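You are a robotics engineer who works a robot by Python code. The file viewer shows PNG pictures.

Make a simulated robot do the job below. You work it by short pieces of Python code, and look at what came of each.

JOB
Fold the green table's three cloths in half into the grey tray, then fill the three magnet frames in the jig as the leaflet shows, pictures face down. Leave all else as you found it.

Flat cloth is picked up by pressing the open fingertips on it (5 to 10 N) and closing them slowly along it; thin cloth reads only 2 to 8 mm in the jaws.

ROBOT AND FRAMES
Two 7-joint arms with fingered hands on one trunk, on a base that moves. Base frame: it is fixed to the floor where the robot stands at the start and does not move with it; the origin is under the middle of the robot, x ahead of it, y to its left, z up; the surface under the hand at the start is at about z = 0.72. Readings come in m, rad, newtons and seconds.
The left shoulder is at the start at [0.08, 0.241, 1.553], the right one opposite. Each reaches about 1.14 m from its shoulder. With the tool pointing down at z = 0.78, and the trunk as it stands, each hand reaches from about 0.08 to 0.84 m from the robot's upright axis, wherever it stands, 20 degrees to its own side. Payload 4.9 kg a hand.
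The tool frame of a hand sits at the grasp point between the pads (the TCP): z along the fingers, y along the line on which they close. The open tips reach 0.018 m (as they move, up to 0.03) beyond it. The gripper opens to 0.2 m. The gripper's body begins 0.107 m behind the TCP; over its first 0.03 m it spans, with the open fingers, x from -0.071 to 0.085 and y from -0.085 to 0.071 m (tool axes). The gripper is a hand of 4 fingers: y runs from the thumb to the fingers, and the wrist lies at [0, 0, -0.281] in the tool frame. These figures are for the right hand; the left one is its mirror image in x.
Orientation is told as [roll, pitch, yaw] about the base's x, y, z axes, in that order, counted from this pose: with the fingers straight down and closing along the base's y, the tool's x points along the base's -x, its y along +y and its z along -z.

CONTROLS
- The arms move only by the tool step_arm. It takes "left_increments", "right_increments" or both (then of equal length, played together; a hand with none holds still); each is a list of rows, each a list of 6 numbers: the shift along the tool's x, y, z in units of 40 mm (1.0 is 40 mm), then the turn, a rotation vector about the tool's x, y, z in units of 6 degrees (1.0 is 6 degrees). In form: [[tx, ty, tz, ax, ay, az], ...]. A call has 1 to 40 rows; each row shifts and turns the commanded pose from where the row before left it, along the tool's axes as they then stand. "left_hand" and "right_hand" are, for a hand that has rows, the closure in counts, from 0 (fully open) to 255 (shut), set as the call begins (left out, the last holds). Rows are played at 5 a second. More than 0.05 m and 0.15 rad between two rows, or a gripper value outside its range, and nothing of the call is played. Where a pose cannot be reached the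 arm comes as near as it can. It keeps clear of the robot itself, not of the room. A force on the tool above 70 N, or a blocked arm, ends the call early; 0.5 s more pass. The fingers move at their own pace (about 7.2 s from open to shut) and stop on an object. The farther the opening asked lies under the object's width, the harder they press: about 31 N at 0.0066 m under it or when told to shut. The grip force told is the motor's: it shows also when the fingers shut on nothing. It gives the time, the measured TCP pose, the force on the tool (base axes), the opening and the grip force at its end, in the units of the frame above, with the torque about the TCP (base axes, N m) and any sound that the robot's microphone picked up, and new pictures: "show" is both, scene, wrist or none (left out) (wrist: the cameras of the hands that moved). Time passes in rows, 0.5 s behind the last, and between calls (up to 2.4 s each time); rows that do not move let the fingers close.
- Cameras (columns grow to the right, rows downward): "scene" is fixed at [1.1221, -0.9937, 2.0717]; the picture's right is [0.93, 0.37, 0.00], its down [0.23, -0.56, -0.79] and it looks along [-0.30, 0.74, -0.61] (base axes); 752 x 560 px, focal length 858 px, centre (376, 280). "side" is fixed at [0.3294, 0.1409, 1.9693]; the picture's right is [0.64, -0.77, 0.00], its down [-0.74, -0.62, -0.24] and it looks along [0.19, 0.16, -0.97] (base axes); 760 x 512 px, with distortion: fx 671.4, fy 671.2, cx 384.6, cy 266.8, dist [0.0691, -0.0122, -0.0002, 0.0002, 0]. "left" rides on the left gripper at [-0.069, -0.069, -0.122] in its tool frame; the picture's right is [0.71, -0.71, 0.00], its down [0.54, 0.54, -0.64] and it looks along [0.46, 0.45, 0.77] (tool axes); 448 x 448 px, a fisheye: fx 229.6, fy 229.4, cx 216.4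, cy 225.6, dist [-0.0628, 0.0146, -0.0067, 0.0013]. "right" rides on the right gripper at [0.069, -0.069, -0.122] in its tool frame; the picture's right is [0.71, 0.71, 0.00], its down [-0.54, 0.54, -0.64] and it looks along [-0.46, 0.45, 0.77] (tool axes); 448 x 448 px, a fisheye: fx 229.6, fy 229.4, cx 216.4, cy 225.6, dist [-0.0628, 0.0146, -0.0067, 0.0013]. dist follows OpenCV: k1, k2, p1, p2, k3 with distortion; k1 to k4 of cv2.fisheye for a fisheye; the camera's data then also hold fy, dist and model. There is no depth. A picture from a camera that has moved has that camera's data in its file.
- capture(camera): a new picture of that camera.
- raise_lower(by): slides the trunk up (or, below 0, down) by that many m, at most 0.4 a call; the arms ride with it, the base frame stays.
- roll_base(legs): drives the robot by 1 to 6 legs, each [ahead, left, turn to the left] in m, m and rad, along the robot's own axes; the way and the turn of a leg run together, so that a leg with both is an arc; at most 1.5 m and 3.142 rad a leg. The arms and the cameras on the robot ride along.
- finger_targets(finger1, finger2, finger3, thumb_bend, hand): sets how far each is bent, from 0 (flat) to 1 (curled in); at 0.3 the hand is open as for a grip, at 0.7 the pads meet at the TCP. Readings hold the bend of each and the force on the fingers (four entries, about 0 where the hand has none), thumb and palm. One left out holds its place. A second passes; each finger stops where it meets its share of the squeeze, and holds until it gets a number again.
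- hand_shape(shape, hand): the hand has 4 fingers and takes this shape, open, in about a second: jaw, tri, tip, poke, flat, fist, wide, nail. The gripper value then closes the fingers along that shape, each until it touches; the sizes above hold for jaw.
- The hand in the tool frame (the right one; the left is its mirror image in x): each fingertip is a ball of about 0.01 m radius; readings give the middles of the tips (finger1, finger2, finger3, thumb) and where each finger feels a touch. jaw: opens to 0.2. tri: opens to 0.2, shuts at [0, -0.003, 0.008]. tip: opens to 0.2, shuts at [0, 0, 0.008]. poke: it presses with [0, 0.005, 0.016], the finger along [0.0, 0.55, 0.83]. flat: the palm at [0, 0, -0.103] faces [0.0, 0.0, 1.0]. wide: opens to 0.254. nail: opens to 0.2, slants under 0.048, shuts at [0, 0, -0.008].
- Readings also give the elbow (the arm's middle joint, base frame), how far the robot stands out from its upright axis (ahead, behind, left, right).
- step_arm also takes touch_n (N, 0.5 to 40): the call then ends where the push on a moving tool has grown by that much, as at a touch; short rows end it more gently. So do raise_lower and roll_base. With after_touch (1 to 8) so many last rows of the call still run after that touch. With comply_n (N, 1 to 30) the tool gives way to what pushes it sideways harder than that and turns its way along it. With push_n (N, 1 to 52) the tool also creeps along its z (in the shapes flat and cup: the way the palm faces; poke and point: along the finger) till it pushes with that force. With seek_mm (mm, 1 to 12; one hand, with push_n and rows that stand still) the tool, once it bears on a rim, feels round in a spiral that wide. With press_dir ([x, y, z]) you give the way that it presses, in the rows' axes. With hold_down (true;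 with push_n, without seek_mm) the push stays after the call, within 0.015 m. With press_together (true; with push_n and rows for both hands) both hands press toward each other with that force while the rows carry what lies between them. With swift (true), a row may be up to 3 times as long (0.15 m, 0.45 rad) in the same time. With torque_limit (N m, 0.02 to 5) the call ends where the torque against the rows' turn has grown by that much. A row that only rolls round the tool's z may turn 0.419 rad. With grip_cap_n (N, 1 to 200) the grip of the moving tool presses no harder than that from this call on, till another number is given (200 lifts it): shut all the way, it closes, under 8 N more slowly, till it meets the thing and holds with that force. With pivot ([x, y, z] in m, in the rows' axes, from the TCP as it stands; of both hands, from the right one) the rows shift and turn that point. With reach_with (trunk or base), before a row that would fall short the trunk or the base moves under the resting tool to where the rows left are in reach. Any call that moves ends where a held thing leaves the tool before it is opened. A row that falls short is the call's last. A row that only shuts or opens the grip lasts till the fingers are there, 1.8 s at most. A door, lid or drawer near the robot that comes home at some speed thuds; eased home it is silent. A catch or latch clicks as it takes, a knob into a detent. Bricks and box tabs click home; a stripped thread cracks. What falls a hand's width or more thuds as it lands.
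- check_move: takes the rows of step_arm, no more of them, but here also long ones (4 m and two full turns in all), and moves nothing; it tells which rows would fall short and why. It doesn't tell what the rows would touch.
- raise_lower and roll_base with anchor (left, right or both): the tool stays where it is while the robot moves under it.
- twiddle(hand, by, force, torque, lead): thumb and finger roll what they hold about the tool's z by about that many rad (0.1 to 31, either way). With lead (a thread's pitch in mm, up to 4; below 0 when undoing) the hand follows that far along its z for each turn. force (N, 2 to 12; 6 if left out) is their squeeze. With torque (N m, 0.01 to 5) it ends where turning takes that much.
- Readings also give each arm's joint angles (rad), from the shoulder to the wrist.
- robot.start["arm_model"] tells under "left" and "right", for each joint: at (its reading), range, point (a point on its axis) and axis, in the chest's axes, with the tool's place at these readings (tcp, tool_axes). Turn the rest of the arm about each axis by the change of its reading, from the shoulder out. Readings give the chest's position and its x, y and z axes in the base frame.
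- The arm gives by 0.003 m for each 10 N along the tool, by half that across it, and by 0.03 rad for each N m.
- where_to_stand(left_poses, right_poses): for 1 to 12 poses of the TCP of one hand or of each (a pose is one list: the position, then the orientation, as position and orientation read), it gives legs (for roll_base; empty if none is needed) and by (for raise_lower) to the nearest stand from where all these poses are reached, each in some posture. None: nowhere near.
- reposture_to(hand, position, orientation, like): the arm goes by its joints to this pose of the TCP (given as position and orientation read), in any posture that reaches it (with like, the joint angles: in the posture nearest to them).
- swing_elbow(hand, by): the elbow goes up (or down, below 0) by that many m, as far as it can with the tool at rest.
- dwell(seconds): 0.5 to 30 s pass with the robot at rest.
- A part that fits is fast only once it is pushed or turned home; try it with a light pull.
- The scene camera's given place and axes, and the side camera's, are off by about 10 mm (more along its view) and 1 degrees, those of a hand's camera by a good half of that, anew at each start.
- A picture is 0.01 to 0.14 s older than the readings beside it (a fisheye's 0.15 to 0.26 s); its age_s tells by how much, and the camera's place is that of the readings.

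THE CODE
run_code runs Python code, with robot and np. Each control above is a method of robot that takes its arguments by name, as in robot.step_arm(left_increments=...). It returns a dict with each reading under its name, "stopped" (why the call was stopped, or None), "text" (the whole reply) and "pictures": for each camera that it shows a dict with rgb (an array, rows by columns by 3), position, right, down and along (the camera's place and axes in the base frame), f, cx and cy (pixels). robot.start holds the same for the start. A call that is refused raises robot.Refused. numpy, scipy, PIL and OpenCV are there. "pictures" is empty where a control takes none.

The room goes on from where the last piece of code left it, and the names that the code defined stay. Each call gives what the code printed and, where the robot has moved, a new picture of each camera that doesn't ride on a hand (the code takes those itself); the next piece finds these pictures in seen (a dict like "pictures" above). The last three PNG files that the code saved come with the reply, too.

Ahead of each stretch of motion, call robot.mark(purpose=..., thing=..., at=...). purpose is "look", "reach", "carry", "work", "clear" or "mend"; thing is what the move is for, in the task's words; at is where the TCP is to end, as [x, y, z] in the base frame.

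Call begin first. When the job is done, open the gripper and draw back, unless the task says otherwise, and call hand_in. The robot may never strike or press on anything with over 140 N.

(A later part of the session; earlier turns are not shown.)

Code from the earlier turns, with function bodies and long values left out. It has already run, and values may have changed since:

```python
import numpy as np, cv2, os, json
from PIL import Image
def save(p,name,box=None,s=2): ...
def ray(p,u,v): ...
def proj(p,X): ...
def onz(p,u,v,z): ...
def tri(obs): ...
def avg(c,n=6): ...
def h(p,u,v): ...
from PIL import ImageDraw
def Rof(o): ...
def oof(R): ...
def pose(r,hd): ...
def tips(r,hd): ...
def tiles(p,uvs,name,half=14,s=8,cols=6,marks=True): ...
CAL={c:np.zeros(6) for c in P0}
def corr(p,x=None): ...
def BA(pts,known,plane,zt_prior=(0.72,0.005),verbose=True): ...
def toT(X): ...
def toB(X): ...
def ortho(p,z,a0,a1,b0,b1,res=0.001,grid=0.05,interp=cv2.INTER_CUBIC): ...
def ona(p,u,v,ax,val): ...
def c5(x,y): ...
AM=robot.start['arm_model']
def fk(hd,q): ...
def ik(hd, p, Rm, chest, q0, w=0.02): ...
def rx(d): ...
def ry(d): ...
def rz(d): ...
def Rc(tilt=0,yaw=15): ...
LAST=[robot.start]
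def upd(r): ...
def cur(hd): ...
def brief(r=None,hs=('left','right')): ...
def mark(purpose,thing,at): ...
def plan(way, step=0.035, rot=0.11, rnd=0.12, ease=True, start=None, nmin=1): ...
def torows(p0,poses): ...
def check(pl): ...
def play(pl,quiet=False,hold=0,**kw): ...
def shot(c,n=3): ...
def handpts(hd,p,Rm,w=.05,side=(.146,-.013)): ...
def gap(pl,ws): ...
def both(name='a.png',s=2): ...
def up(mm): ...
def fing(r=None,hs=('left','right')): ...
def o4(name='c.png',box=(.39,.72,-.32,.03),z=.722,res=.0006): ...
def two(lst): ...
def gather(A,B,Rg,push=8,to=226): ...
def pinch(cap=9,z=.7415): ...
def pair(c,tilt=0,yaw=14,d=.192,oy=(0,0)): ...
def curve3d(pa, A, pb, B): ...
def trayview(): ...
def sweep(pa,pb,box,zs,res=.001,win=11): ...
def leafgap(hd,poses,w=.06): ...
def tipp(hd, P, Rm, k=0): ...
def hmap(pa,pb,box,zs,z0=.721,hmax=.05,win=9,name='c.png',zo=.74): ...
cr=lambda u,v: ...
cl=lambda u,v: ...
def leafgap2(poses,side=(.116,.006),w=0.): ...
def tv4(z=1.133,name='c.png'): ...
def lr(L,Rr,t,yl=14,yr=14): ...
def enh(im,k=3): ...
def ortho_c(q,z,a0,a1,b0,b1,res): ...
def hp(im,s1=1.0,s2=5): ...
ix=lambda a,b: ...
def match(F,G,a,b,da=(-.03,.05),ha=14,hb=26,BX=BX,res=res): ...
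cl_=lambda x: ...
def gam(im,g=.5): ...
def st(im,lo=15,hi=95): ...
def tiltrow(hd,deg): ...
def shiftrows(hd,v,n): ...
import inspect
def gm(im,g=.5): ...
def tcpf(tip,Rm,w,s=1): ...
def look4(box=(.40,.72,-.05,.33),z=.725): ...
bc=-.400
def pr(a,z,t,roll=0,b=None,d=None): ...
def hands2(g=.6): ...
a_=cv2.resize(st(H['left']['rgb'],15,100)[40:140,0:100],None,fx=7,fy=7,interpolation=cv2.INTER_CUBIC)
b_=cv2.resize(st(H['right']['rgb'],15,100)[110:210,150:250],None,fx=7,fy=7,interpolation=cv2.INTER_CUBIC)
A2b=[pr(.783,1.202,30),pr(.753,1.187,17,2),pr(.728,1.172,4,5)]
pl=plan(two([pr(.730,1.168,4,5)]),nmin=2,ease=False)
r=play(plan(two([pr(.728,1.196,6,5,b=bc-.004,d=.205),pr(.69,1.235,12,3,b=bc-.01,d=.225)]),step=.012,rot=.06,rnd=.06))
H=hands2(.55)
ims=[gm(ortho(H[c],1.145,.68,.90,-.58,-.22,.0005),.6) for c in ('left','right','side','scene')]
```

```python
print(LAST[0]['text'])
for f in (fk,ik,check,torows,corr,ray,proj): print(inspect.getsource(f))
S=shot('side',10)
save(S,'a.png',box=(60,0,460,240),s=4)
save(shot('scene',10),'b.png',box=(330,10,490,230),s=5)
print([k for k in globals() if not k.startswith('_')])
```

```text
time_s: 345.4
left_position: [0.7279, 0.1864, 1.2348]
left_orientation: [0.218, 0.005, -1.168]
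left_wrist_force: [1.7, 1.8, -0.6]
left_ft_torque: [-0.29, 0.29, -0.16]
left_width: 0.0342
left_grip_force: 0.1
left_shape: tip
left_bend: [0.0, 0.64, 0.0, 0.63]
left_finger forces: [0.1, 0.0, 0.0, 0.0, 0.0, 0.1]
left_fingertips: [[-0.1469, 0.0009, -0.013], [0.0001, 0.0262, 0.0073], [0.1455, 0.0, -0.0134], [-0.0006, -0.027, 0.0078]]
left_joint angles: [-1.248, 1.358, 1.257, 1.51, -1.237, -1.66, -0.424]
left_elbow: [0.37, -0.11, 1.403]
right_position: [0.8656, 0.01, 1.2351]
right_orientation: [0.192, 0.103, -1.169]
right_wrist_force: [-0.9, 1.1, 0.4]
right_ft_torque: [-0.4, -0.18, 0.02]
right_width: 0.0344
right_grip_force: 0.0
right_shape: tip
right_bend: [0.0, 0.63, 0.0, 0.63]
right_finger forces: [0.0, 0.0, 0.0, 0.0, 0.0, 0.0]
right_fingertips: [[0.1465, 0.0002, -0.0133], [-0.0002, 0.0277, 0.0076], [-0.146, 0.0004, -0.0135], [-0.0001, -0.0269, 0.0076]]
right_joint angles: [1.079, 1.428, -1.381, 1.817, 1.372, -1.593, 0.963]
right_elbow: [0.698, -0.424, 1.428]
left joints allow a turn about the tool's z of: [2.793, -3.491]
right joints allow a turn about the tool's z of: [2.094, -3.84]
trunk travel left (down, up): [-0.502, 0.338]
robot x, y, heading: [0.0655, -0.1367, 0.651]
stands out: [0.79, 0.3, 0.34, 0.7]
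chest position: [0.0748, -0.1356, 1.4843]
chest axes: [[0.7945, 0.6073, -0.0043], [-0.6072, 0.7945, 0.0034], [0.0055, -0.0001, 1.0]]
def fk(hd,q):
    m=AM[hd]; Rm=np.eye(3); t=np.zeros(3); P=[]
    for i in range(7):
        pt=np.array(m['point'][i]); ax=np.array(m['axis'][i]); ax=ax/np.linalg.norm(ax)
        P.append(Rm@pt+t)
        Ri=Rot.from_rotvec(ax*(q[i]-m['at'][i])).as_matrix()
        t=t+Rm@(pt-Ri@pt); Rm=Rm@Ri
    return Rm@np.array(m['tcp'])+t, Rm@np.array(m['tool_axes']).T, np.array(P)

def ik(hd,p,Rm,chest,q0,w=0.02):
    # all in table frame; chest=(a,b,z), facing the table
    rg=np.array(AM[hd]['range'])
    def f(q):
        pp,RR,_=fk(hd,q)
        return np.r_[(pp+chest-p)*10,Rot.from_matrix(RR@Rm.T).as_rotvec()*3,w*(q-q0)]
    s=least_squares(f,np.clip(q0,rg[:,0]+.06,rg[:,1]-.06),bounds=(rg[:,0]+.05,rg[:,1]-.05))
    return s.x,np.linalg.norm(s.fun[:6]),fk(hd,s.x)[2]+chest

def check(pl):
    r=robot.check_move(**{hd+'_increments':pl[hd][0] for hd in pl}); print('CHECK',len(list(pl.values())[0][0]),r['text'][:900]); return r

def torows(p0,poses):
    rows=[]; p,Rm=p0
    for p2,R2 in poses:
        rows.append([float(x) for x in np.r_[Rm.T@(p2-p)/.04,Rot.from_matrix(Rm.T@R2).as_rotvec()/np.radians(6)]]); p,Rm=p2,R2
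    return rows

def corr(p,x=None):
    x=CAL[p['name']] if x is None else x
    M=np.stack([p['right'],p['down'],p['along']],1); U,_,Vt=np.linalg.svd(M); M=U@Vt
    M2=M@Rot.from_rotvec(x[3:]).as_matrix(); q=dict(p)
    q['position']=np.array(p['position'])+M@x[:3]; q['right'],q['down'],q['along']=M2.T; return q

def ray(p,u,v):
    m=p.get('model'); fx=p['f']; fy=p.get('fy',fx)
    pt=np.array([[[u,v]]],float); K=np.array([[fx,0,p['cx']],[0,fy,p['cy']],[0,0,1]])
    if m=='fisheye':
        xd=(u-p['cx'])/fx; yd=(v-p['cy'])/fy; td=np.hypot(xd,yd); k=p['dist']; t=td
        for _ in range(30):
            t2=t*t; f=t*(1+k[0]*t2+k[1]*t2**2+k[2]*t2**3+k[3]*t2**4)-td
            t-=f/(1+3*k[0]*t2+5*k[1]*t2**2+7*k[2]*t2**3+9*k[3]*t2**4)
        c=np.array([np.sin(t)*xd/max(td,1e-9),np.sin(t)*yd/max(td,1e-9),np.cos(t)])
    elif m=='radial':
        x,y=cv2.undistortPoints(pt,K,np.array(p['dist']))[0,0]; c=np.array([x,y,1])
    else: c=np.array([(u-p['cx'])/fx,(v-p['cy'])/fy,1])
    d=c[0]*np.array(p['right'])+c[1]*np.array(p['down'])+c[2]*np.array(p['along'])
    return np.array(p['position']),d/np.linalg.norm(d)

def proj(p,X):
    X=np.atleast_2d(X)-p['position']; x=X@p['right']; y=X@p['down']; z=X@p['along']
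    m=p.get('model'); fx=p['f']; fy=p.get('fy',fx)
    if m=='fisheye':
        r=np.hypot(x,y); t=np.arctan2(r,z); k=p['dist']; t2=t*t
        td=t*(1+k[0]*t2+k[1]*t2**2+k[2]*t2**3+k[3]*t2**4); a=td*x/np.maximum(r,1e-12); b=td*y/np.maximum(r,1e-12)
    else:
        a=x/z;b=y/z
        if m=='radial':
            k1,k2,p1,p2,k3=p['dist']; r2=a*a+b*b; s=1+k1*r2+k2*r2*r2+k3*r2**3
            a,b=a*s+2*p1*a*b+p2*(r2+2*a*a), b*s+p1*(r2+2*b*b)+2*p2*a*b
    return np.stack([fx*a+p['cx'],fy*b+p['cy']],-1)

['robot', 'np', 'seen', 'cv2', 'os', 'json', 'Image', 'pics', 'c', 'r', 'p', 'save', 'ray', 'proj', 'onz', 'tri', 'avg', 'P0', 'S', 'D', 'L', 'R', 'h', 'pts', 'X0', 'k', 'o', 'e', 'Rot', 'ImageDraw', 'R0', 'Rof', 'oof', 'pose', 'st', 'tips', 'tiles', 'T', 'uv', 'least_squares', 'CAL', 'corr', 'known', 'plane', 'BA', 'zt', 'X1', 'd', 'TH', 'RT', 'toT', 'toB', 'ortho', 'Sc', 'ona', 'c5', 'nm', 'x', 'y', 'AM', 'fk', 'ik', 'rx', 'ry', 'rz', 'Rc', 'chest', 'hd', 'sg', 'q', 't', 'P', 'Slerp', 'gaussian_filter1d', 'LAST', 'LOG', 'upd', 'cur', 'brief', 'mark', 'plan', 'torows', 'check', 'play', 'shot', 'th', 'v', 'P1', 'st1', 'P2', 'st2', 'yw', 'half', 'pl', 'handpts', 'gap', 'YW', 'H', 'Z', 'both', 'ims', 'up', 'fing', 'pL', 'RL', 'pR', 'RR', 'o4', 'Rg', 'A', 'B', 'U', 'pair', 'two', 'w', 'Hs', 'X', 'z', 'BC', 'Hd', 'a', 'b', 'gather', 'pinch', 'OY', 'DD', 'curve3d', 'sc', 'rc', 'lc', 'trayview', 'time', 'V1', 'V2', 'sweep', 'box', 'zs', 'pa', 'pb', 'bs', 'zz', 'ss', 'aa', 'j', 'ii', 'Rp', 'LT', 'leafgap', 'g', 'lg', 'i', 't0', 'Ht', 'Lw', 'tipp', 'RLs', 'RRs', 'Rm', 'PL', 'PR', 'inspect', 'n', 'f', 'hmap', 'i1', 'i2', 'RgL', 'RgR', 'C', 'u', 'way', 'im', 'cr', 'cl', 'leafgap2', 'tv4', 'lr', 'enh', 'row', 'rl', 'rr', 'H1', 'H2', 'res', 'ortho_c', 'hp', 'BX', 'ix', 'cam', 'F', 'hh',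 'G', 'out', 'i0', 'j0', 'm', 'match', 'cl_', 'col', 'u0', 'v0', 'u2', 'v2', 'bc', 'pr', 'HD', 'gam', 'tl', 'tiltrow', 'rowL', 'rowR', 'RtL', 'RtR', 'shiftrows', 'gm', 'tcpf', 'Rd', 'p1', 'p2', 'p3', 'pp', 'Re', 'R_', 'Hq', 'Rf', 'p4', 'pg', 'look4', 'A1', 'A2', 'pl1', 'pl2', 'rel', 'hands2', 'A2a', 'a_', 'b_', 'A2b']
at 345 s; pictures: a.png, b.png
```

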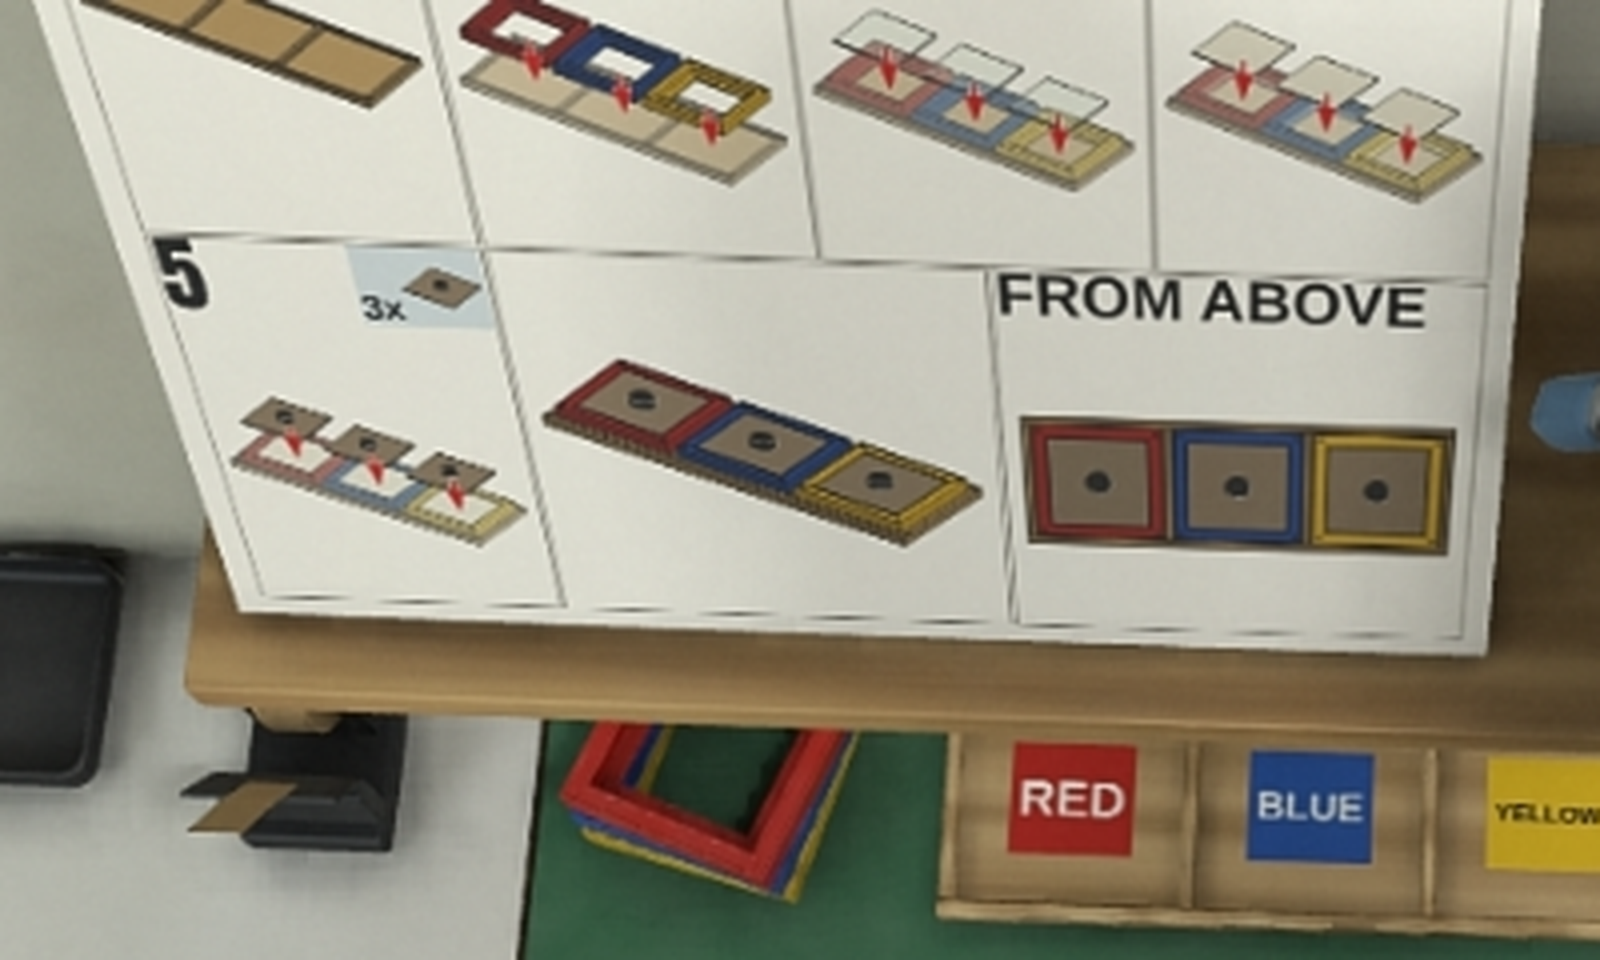

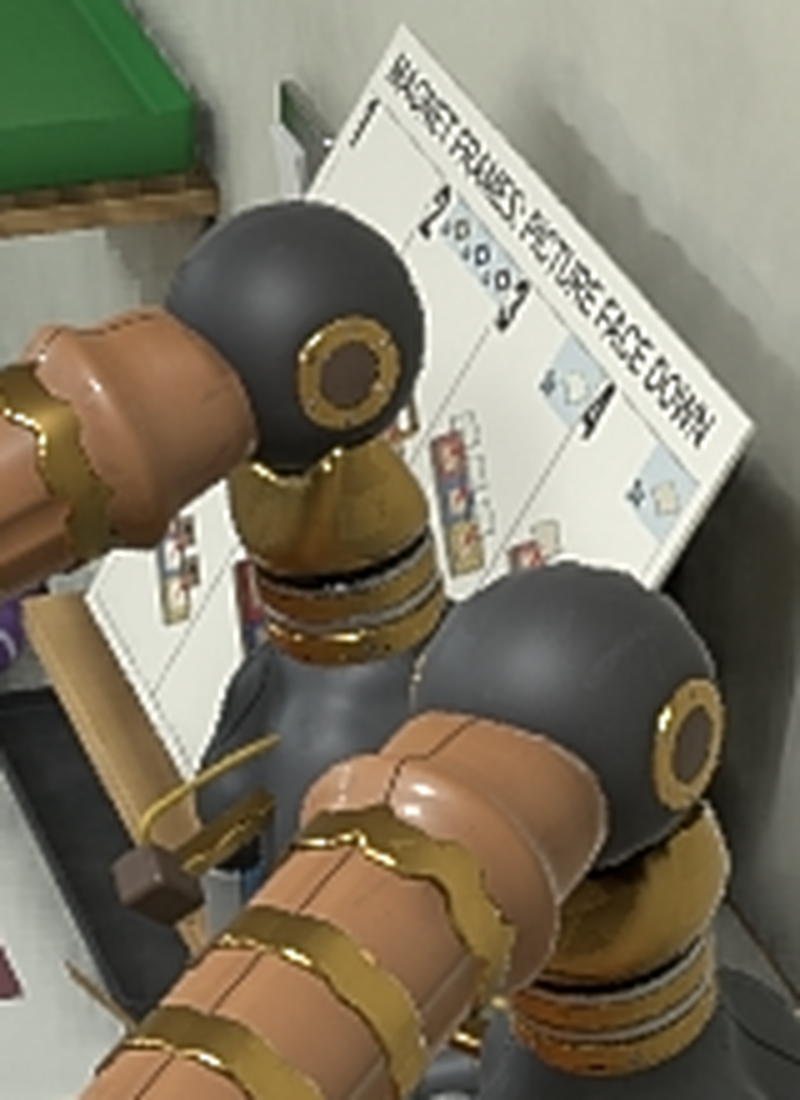

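```python
ch=toT(LAST[0]['chest position']); print(ch)
print(np.round(AM['right']['range'],2)); print(np.round(AM['left']['range'],2))
qL=np.array(LAST[0]['left_joint angles']); qR=np.array(LAST[0]['right_joint angles'])
def Rrack(p): return Rc(90-p,90)
def Rput(p,th): return ry(th)@rx(-90)@Rrack(p)
print(Rrack(15).round(2),Rput(15,40).round(2))
for dz in (-.15,-.22,-.30):
    c_=ch+[0,0,dz]; print('dz',dz)
    q=qL
    for p,Rm in [((.59,.0,.95),Rc(25,-15)),((.745,.222,.77),Rc(18,-24)),((.733,.035,.75),Rc(18,0)),((.733,-.196,.75),Rc(18,0))]:
        q,e,P=ik('left',np.array(p),Rm,c_,q); print(' L',p,round(e,3),q.round(2),'elb',P[3].round(2),'wr',P[5].round(2))
    q=qR
    for p,Rm in [((.58,-.45,.95),Rc(40,40)),((.745,-.30,.79),Rrack(20)),((.745,-.54,.79),Rrack(20)),((.65,-.3,.85),ry(20)@rx(-45)@Rrack(20)),((.76,-.17,.785),Rput(20,40)),((.76,.06,.785),Rput(20,40))]:
        q,e,P=ik('right',np.array(p),Rm,c_,q); print(' R',p,round(e,3),q.round(2),'elb',P[3].round(2),'wr',P[5].round(2))
```

```text
[-0.0238 -0.153   1.4843]
[[-1.87  1.87]
 [-1.15  2.16]
 [-2.57  2.57]
 [ 0.03  2.57]
 [-2.86  2.86]
 [-2.01  2.01]
 [-3.    3.  ]]
[[-1.87  1.87]
 [-1.15  2.16]
 [-2.57  2.57]
 [ 0.03  2.57]
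 [-2.86  2.86]
 [-2.01  2.01]
 [-3.    3.  ]]
[[-0.26  0.    0.97]
 [ 0.    1.    0.  ]
 [-0.97  0.   -0.26]] [[-0.2  -0.64  0.74]
 [-0.97  0.   -0.26]
 [ 0.17 -0.77 -0.62]]
dz -0.15
 L (0.59, 0.0, 0.95) 0.0 [-1.34  0.94  1.57  2.24 -0.74 -1.63 -1.  ] elb [ 0.17 -0.26  1.07] wr [ 0.47 -0.    1.2 ]
 L (0.745, 0.222, 0.77) 0.0 [-0.58  0.87  1.47  1.48 -0.63 -1.39 -1.29] elb [ 0.36 -0.07  1.05] wr [0.66 0.22 1.04]
 L (0.733, 0.035, 0.75) 0.0 [-0.94  0.97  1.66  1.53 -0.77 -1.23 -0.69] elb [ 0.3  -0.19  1.08] wr [0.65 0.03 1.02]
 L (0.733, -0.196, 0.75) 0.0 [-1.16  1.03  1.61  1.31 -0.98 -1.1  -0.24] elb [ 0.24 -0.25  1.1 ] wr [ 0.65 -0.2   1.02]
 R (0.58, -0.45, 0.95) 0.0 [ 1.31  1.38 -1.98  2.4   0.46 -1.21  0.63] elb [ 0.2  -0.81  1.24] wr [ 0.4  -0.45  1.17]
 R (0.745, -0.3, 0.79) 0.0 [ 0.66  1.17 -2.31  1.7  -0.39 -1.23  0.53] elb [ 0.39 -0.62  1.14] wr [ 0.48 -0.3   0.89]
 R (0.745, -0.54, 0.79) 0.0 [ 0.99  1.35 -2.48  1.67 -0.65 -0.93  0.79] elb [ 0.31 -0.74  1.2 ] wr [ 0.48 -0.54  0.89]
 R (0.65, -0.3, 0.85) 0.0 [ 0.38  1.52 -2.4   2.03  0.29 -1.57 -0.05] elb [ 0.47 -0.54  1.28] wr [ 0.43 -0.23  1.  ]
 R (0.76, -0.17, 0.785) 0.0 [-0.03  1.46 -2.38  1.4   0.7  -1.32 -1.01] elb [ 0.49 -0.35  1.25] wr [ 0.56 -0.07  0.95]
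 R (0.76, 0.06, 0.785) 0.001 [-0.54  1.27 -2.19  0.66  0.9  -1.26 -1.31] elb [ 0.39 -0.15  1.18] wr [0.56 0.16 0.95]
dz -0.22
 L (0.59, 0.0, 0.95) 0.0 [-1.27  1.03  1.43  2.28 -0.88 -1.72 -1.06] elb [ 0.2  -0.27  1.04] wr [ 0.47 -0.    1.2 ]
 L (0.745, 0.222, 0.77) 0.0 [-0.59  0.95  1.43  1.59 -0.7  -1.5  -1.32] elb [ 0.38 -0.08  1.01] wr [0.66 0.22 1.04]
 L (0.733, 0.035, 0.75) 0.0 [-0.96  1.03  1.6   1.64 -0.82 -1.34 -0.72] elb [ 0.31 -0.2   1.03] wr [0.65 0.03 1.02]
 L (0.733, -0.196, 0.75) 0.0 [-1.18  1.08  1.55  1.43 -1.   -1.22 -0.27] elb [ 0.24 -0.26  1.06] wr [ 0.65 -0.2   1.02]
 R (0.58, -0.45, 0.95) 0.0 [ 1.31  1.44 -1.82  2.46  0.63 -1.28  0.59] elb [ 0.2  -0.81  1.2 ] wr [ 0.4  -0.45  1.17]
 R (0.745, -0.3, 0.79) 0.0 [ 0.7   1.27 -2.25  1.86 -0.31 -1.27  0.45] elb [ 0.39 -0.64  1.11] wr [ 0.48 -0.3   0.89]
 R (0.745, -0.54, 0.79) 0.0 [ 1.06  1.44 -2.4   1.83 -0.55 -0.91  0.67] elb [ 0.29 -0.77  1.18] wr [ 0.48 -0.54  0.89]
 R (0.65, -0.3, 0.85) 0.0 [ 0.42  1.64 -2.32  2.15  0.38 -1.59 -0.08] elb [ 0.47 -0.55  1.27] wr [ 0.43 -0.23  1.  ]
 R (0.76, -0.17, 0.785) 0.0 [ 0.01  1.58 -2.34  1.54  0.76 -1.36 -1.03] elb [ 0.5  -0.37  1.24] wr [ 0.56 -0.07  0.95]
 R (0.76, 0.06, 0.785) 0.0 [-0.45  1.41 -2.19  0.9   0.93 -1.36 -1.28] elb [ 0.43 -0.17  1.17] wr [0.56 0.16 0.95]
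dz -0.3
 L (0.59, 0.0, 0.95) 0.0 [-1.21  1.17  1.29  2.3  -1.07 -1.78 -1.13] elb [ 0.24 -0.29  1.02] wr [ 0.47 -0.    1.2 ]
 L (0.745, 0.222, 0.77) 0.0 [-0.59  1.06  1.4   1.67 -0.81 -1.59 -1.38] elb [ 0.4  -0.1   0.98] wr [0.66 0.22 1.04]
 L (0.733, 0.035, 0.75) 0.0 [-0.95  1.12  1.54  1.73 -0.92 -1.44 -0.75] elb [ 0.32 -0.22  0.99] wr [0.65 0.03 1.02]
 L (0.733, -0.196, 0.75) 0.0 [-1.2   1.16  1.49  1.52 -1.06 -1.33 -0.31] elb [ 0.24 -0.28  1.01] wr [ 0.65 -0.2   1.02]
 R (0.58, -0.45, 0.95) 0.0 [ 1.31  1.5  -1.6   2.49  0.85 -1.36  0.54] elb [ 0.2  -0.82  1.15] wr [ 0.4  -0.45  1.17]
 R (0.745, -0.3, 0.79) 0.0 [ 0.74  1.36 -2.16  2.01 -0.2  -1.31  0.36] elb [ 0.39 -0.66  1.07] wr [ 0.48 -0.3   0.89]
 R (0.745, -0.54, 0.79) 0.0 [ 1.14  1.53 -2.28  1.98 -0.41 -0.89  0.52] elb [ 0.26 -0.79  1.14] wr [ 0.48 -0.54  0.89]
 R (0.65, -0.3, 0.85) 0.0 [ 0.46  1.78 -2.21  2.25  0.51 -1.59 -0.13] elb [ 0.46 -0.56  1.25] wr [ 0.43 -0.23  1.  ]
 R (0.76, -0.17, 0.785) 0.0 [ 0.05  1.71 -2.28  1.66  0.83 -1.4  -1.07] elb [ 0.5  -0.39  1.22] wr [ 0.56 -0.07  0.95]
 R (0.76, 0.06, 0.785) 0.0 [-0.39  1.54 -2.17  1.06  0.98 -1.44 -1.29] elb [ 0.45 -0.19  1.15] wr [0.56 0.16 0.95]
at 345 s; pictures: none, as the robot has not moved
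```

```python
wayL=[((.59,-.27,1.225),Rc(18,-15)),((.575,-.08,1.16),Rc(22,-18)),((.585,.17,1.08),Rc(25,-22))]
wayR=[((.585,-.535,1.225),Rc(20,-10)),((.56,-.51,1.17),Rc(38,35)),((.56,-.47,1.10),Rrack(35))]
pl=plan({'left':wayL,'right':wayR},step=.035,rot=.12,rnd=.15)
check(pl); print(gap(pl,[.035])); print(leafgap2(pl['left'][1],(.146,-.013),.04))
def shelfgap(hd,poses,w=.04,side=(.146,-.013)):
    out=[]
    for p,Rm in poses:
        A=handpts(hd,p,Rm,w,side); da=np.maximum(0,.674-A[:,0]); dz=np.maximum(0,np.maximum(1.106-A[:,2],A[:,2]-1.151)); out.append((np.hypot(da,dz)-A[:,3]).min())
    return np.array(out).round(3)
print(shelfgap('left',pl['left'][1]),shelfgap('right',pl['right'][1]))
print([ (handpts(hd,*pl[hd][1][-1],.04)[:,0]+handpts(hd,*pl[hd][1][-1],.04)[:,3]).max() for hd in pl])
```

```text
CHECK 20 every row is in reach
left fingertips at the last pose, as now bent (base frame): [[0.398, 0.352, 1.069], [0.385, 0.5, 1.083], [0.311, 0.627, 1.114], [0.338, 0.489, 1.062]]
right fingertips at the last pose, as now bent (base frame): [[0.656, -0.089, 0.988], [0.719, -0.005, 1.095], [0.788, 0.015, 1.227], [0.752, -0.048, 1.095]]
[0.033 0.032 0.027 0.022 0.013 0.011 0.03  0.057 0.089 0.122 0.158 0.195 0.234 0.274 0.314 0.35  0.373 0.397 0.418 0.428]
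[0.04  0.063 0.089 0.105 0.111 0.109 0.106 0.098 0.092 0.09  0.087 0.084 0.082 0.076 0.071 0.066 0.063 0.06  0.059 0.059]
[0.057 0.065 0.065 0.069 0.07  0.067 0.063 0.06  0.058 0.057 0.056 0.053 0.048 0.044 0.041 0.039 0.036 0.034 0.033 0.032] [0.058 0.065 0.067 0.074 0.078 0.076 0.075 0.075 0.076 0.077 0.078 0.079 0.08  0.082 0.083 0.082 0.08  0.077 0.075 0.073]
[np.float64(0.6420742580098355), np.float64(0.646093183131496)]
at 345 s; pictures: scene, side
```

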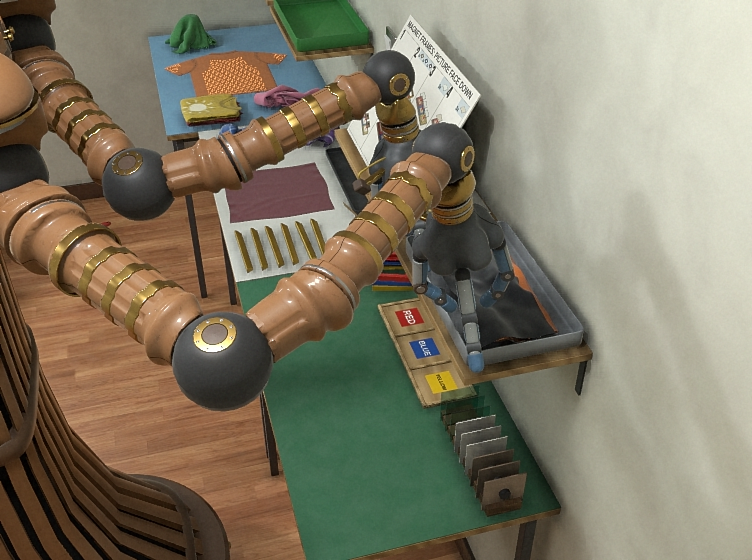

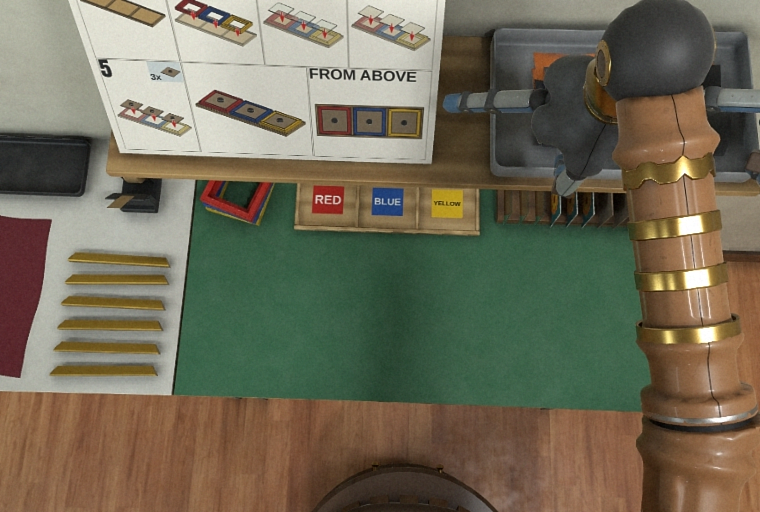

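```python
wayL=[((.59,-.245,1.225),Rc(18,-15)),((.575,-.06,1.16),Rc(22,-18)),((.585,.17,1.08),Rc(25,-22))]
wayR=[((.585,-.54,1.225),Rc(20,-15)),((.56,-.52,1.17),Rc(38,30)),((.56,-.47,1.10),Rrack(35))]
pl=plan({'left':wayL,'right':wayR},step=.035,rot=.12,rnd=.15)
print(gap(pl,[.035]).min(),leafgap2(pl['left'][1],(.146,-.013),.04).min())
mark('reach','red frame',(.585,.17,.88))
r=play(pl)
HA={c:shot(c,4) for c in CAL}
r=upd(robot.raise_lower(by=-.2)); brief(r)
HB={c:shot(c,6) for c in CAL}
Image.fromarray(np.hstack([cv2.resize(gm(HB[c]['rgb'],.8),None,fx=2,fy=2,interpolation=cv2.INTER_CUBIC) for c in('left','right')])).save('b.png')
ims=[gm(ortho(HB[c],1.145,.68,.90,-.58,-.22,.0005),.6) for c in ('side','scene')]
Image.fromarray(np.hstack(ims)).save('c.png')
save(st(HB['scene']['rgb'],10,190),'a.png',box=(400,210,600,380),s=6)
```

```text
0.035 0.039
t 350.0 stopped: None
  left p [0.5854 0.1705 1.0796] z [ 0.42  -0.006 -0.908] y [ 0.842 -0.373  0.391] F [ 1.8 -1.8  0.5] w 0.0342 g 0.1 elb [ 0.28 -0.18  1.21] q [-0.97  0.91  1.62  2.25 -0.6  -1.75 -1.45]
  right p [ 0.5591 -0.4704  1.0995] z [ 0.82  -0.002 -0.572] y [-0.001  1.    -0.004] F [-0.3  0.9 -0.8] w 0.0344 g 0.0 elb [ 0.15 -0.82  1.4 ] q [ 1.4   1.44 -2.24  2.47 -0.08 -1.11  0.03]
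  >> left joints allow a turn about the tool's z of: [2.269, -5.585]
  >> right joints allow a turn about the tool's z of: [3.84, -3.665]
t 352.9 stopped: None
  left p [0.5849 0.1711 0.8806] z [ 0.421 -0.004 -0.907] y [ 0.842 -0.372  0.392] F [1.9 0.7 2.9] w 0.0342 g 0.1 elb [ 0.28 -0.18  1.01] q [-0.97  0.91  1.62  2.25 -0.6  -1.75 -1.45]
  right p [ 0.5593 -0.4703  0.9016] z [ 0.819 -0.003 -0.574] y [ 0.001  1.    -0.003] F [-1.3  1.5 -1. ] w 0.0344 g 0.0 elb [ 0.16 -0.82  1.21] q [ 1.4   1.45 -2.24  2.47 -0.08 -1.11  0.04]
at 353 s; pictures: scene, side, b.png, c.png, a.png
```

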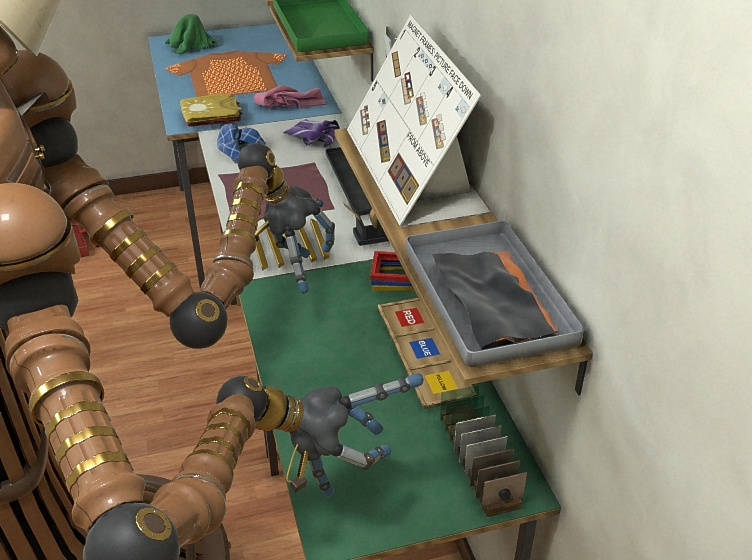

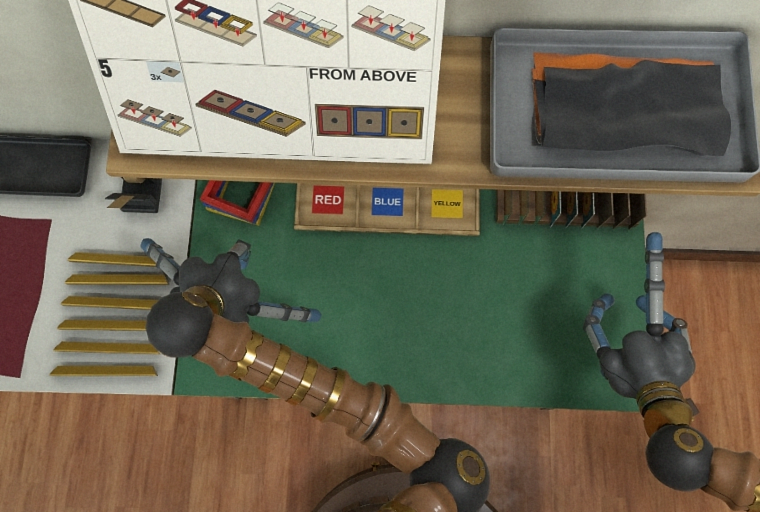

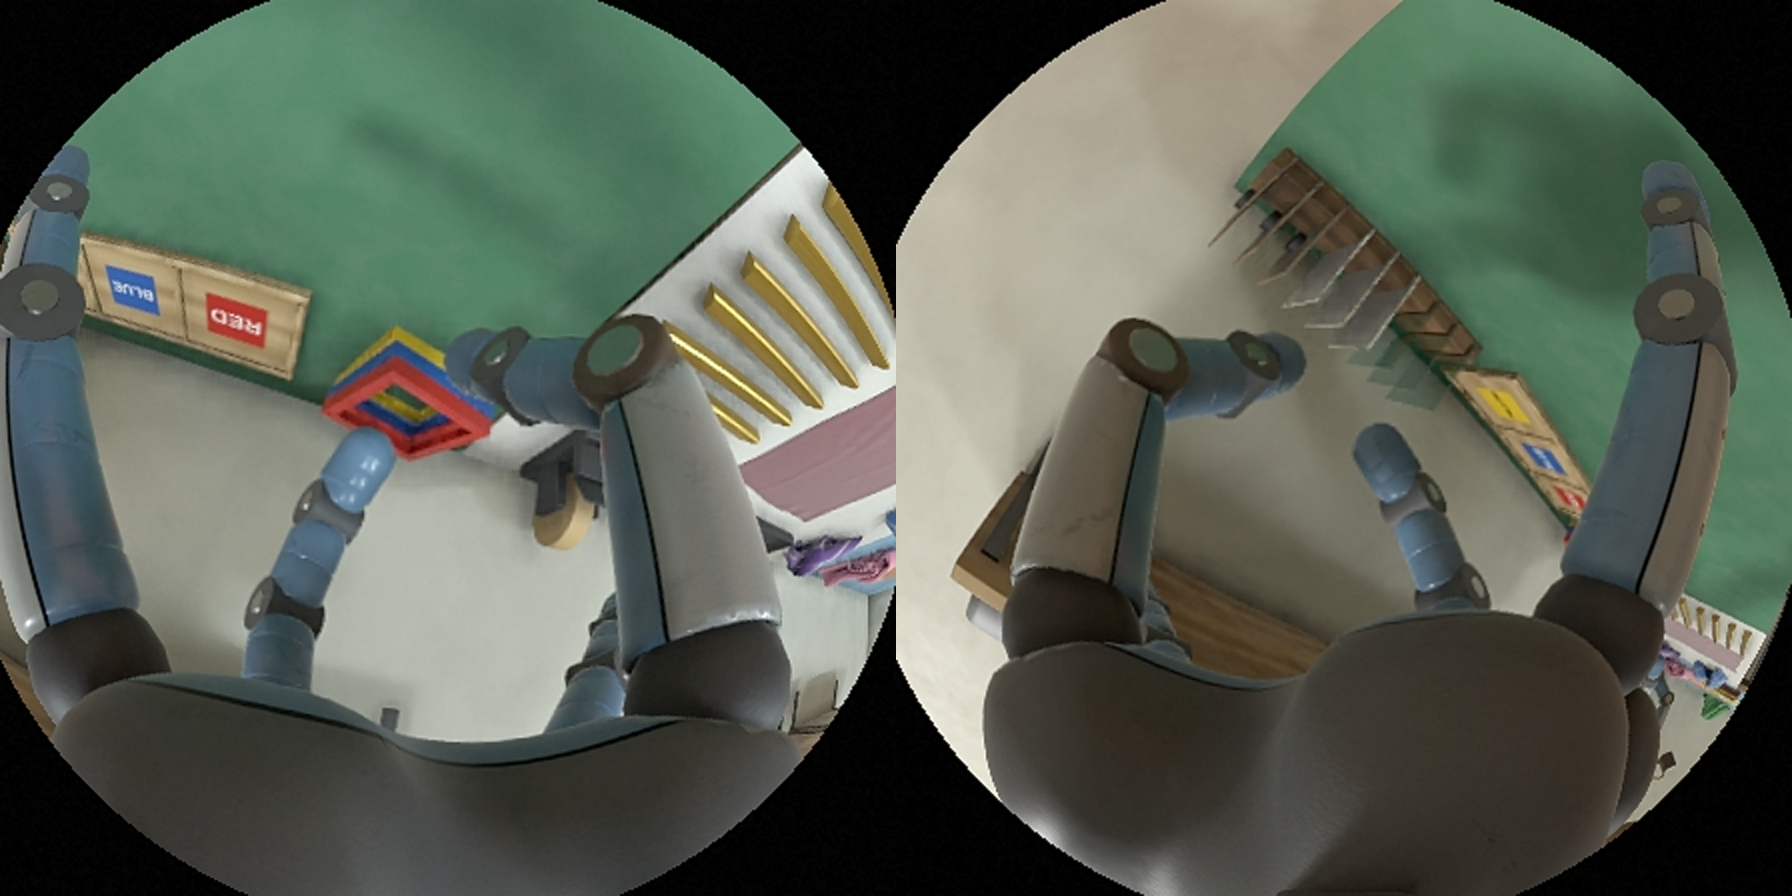

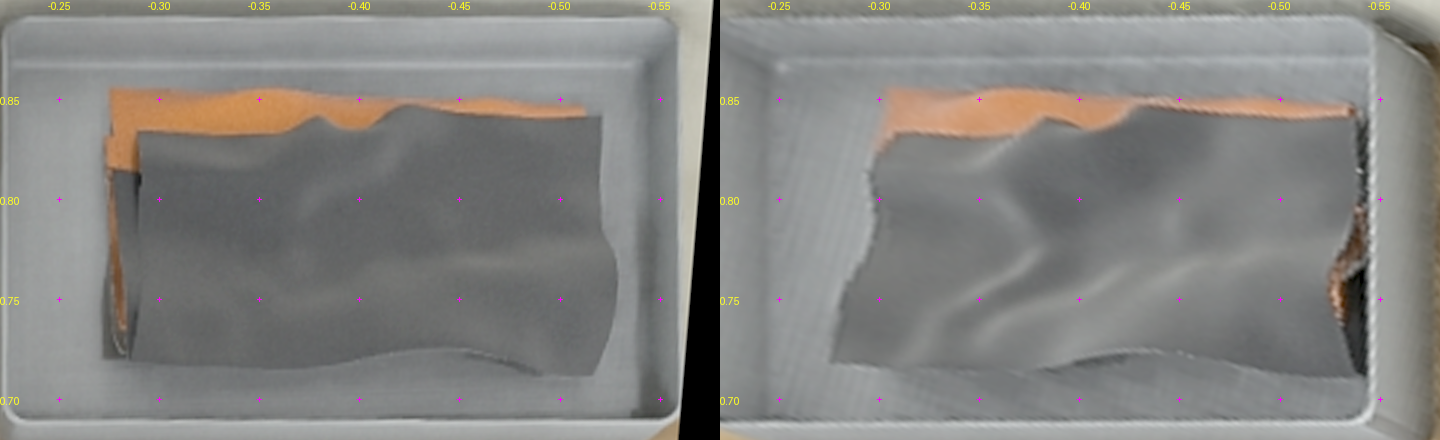

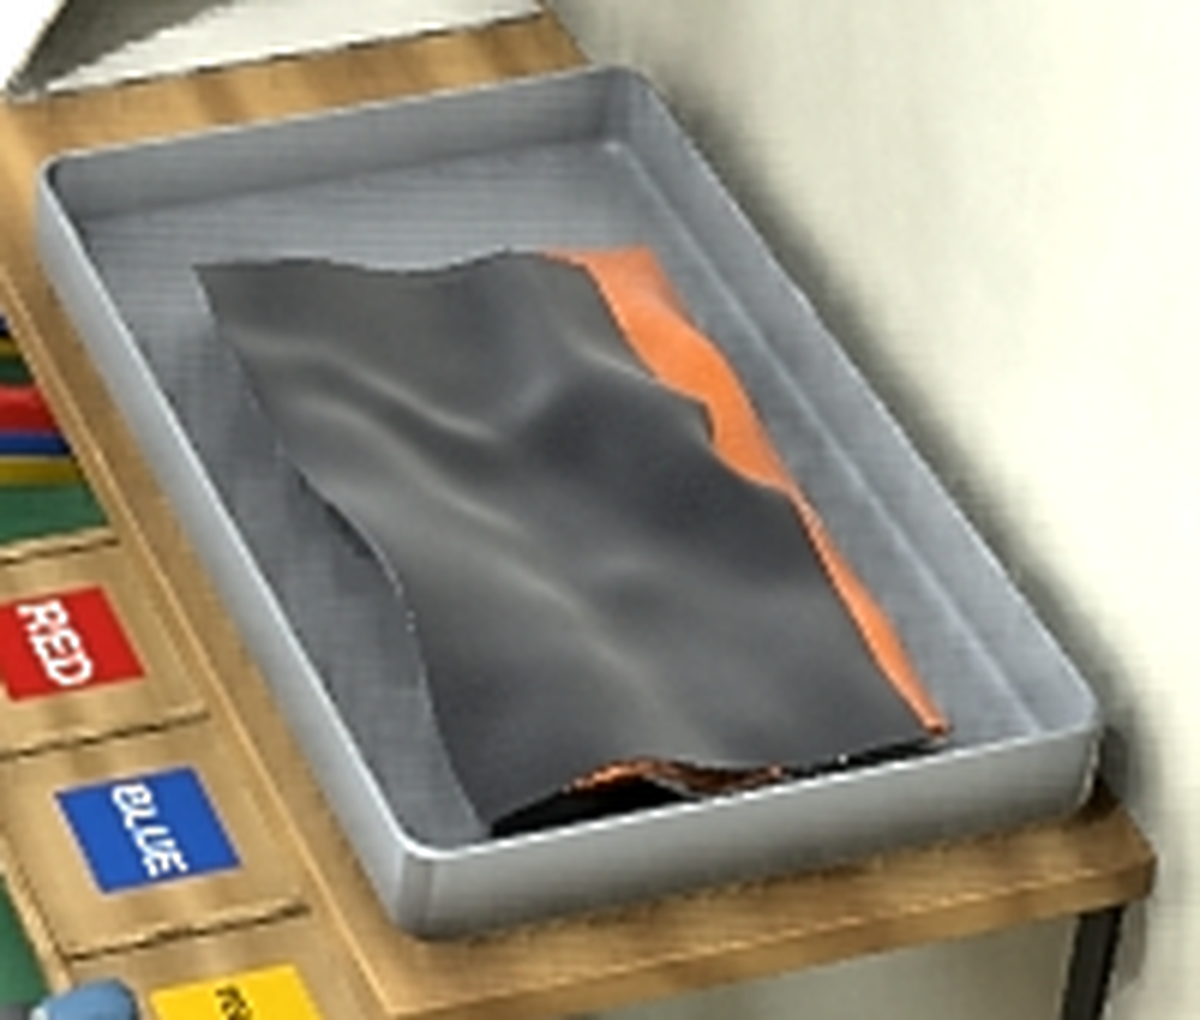

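```python
HB={c:shot(c,12) for c in CAL}
def virt(p,tgt,half,W=900,Hh=None,upv=(0,0,1)):
    # upright pinhole view of picture p, centred on table point tgt, half = half width (m) at the target
    q=corr(p); o=np.array(q['position']); Hh=Hh or W
    z=toB(tgt)-o; dist=np.linalg.norm(z); z/=dist; x=np.cross(z,toB(upv)); x/=np.linalg.norm(x); y=np.cross(z,x)
    f=W/2*dist/half; u,v=np.meshgrid(np.arange(W)-W/2,np.arange(Hh)-Hh/2)
    X=o+(u[...,None]*x+v[...,None]*y)/f+z
    uv=proj(q,X.reshape(-1,3)).reshape(Hh,W,2).astype(np.float32)
    return dict(rgb=cv2.remap(p['rgb'],uv[...,0],uv[...,1],cv2.INTER_CUBIC),position=o,right=x,down=y,along=z,f=f,cx=W/2,cy=Hh/2,name='virt')
CAL_=dict(CAL)
def vproj(V,X): return proj(V,toB(np.atleast_2d(np.array(X,float))))
def vtri(obs):
    X,e=tri(obs); return toT(X),e
def draw(V,segs,col=(255,255,255),im=None):
    im=Image.fromarray(V['rgb'] if im is None else im); d=ImageDraw.Draw(im)
    for a,b in segs:
        u=vproj(V,np.linspace(a,b,13))
        for i in range(0,12,2): d.line([*u[i],*u[i+1]],fill=col)
    return np.array(im)
print(toB((0,0,1)),toB((1,0,0)))
VF=[virt(HB[c],(.79,.21,.75),.11,700) for c in('left','side','scene')]+[virt(HA['left'],(.79,.21,.75),.11,700)]
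Image.fromarray(np.vstack([np.hstack([v['rgb'] for v in VF[:2]]),np.hstack([v['rgb'] for v in VF[2:]])])).save('a.png')
VR=[virt(HB[c],(.785,-.42,.76),.16,1300,700) for c in('right','scene')]
Image.fromarray(np.vstack([gm(v['rgb'],.75) for v in VR])).save('b.png')
```

```text
[0. 0. 1.] [0.791  0.6118 0.    ]
at 353 s; pictures: a.png, b.png
```

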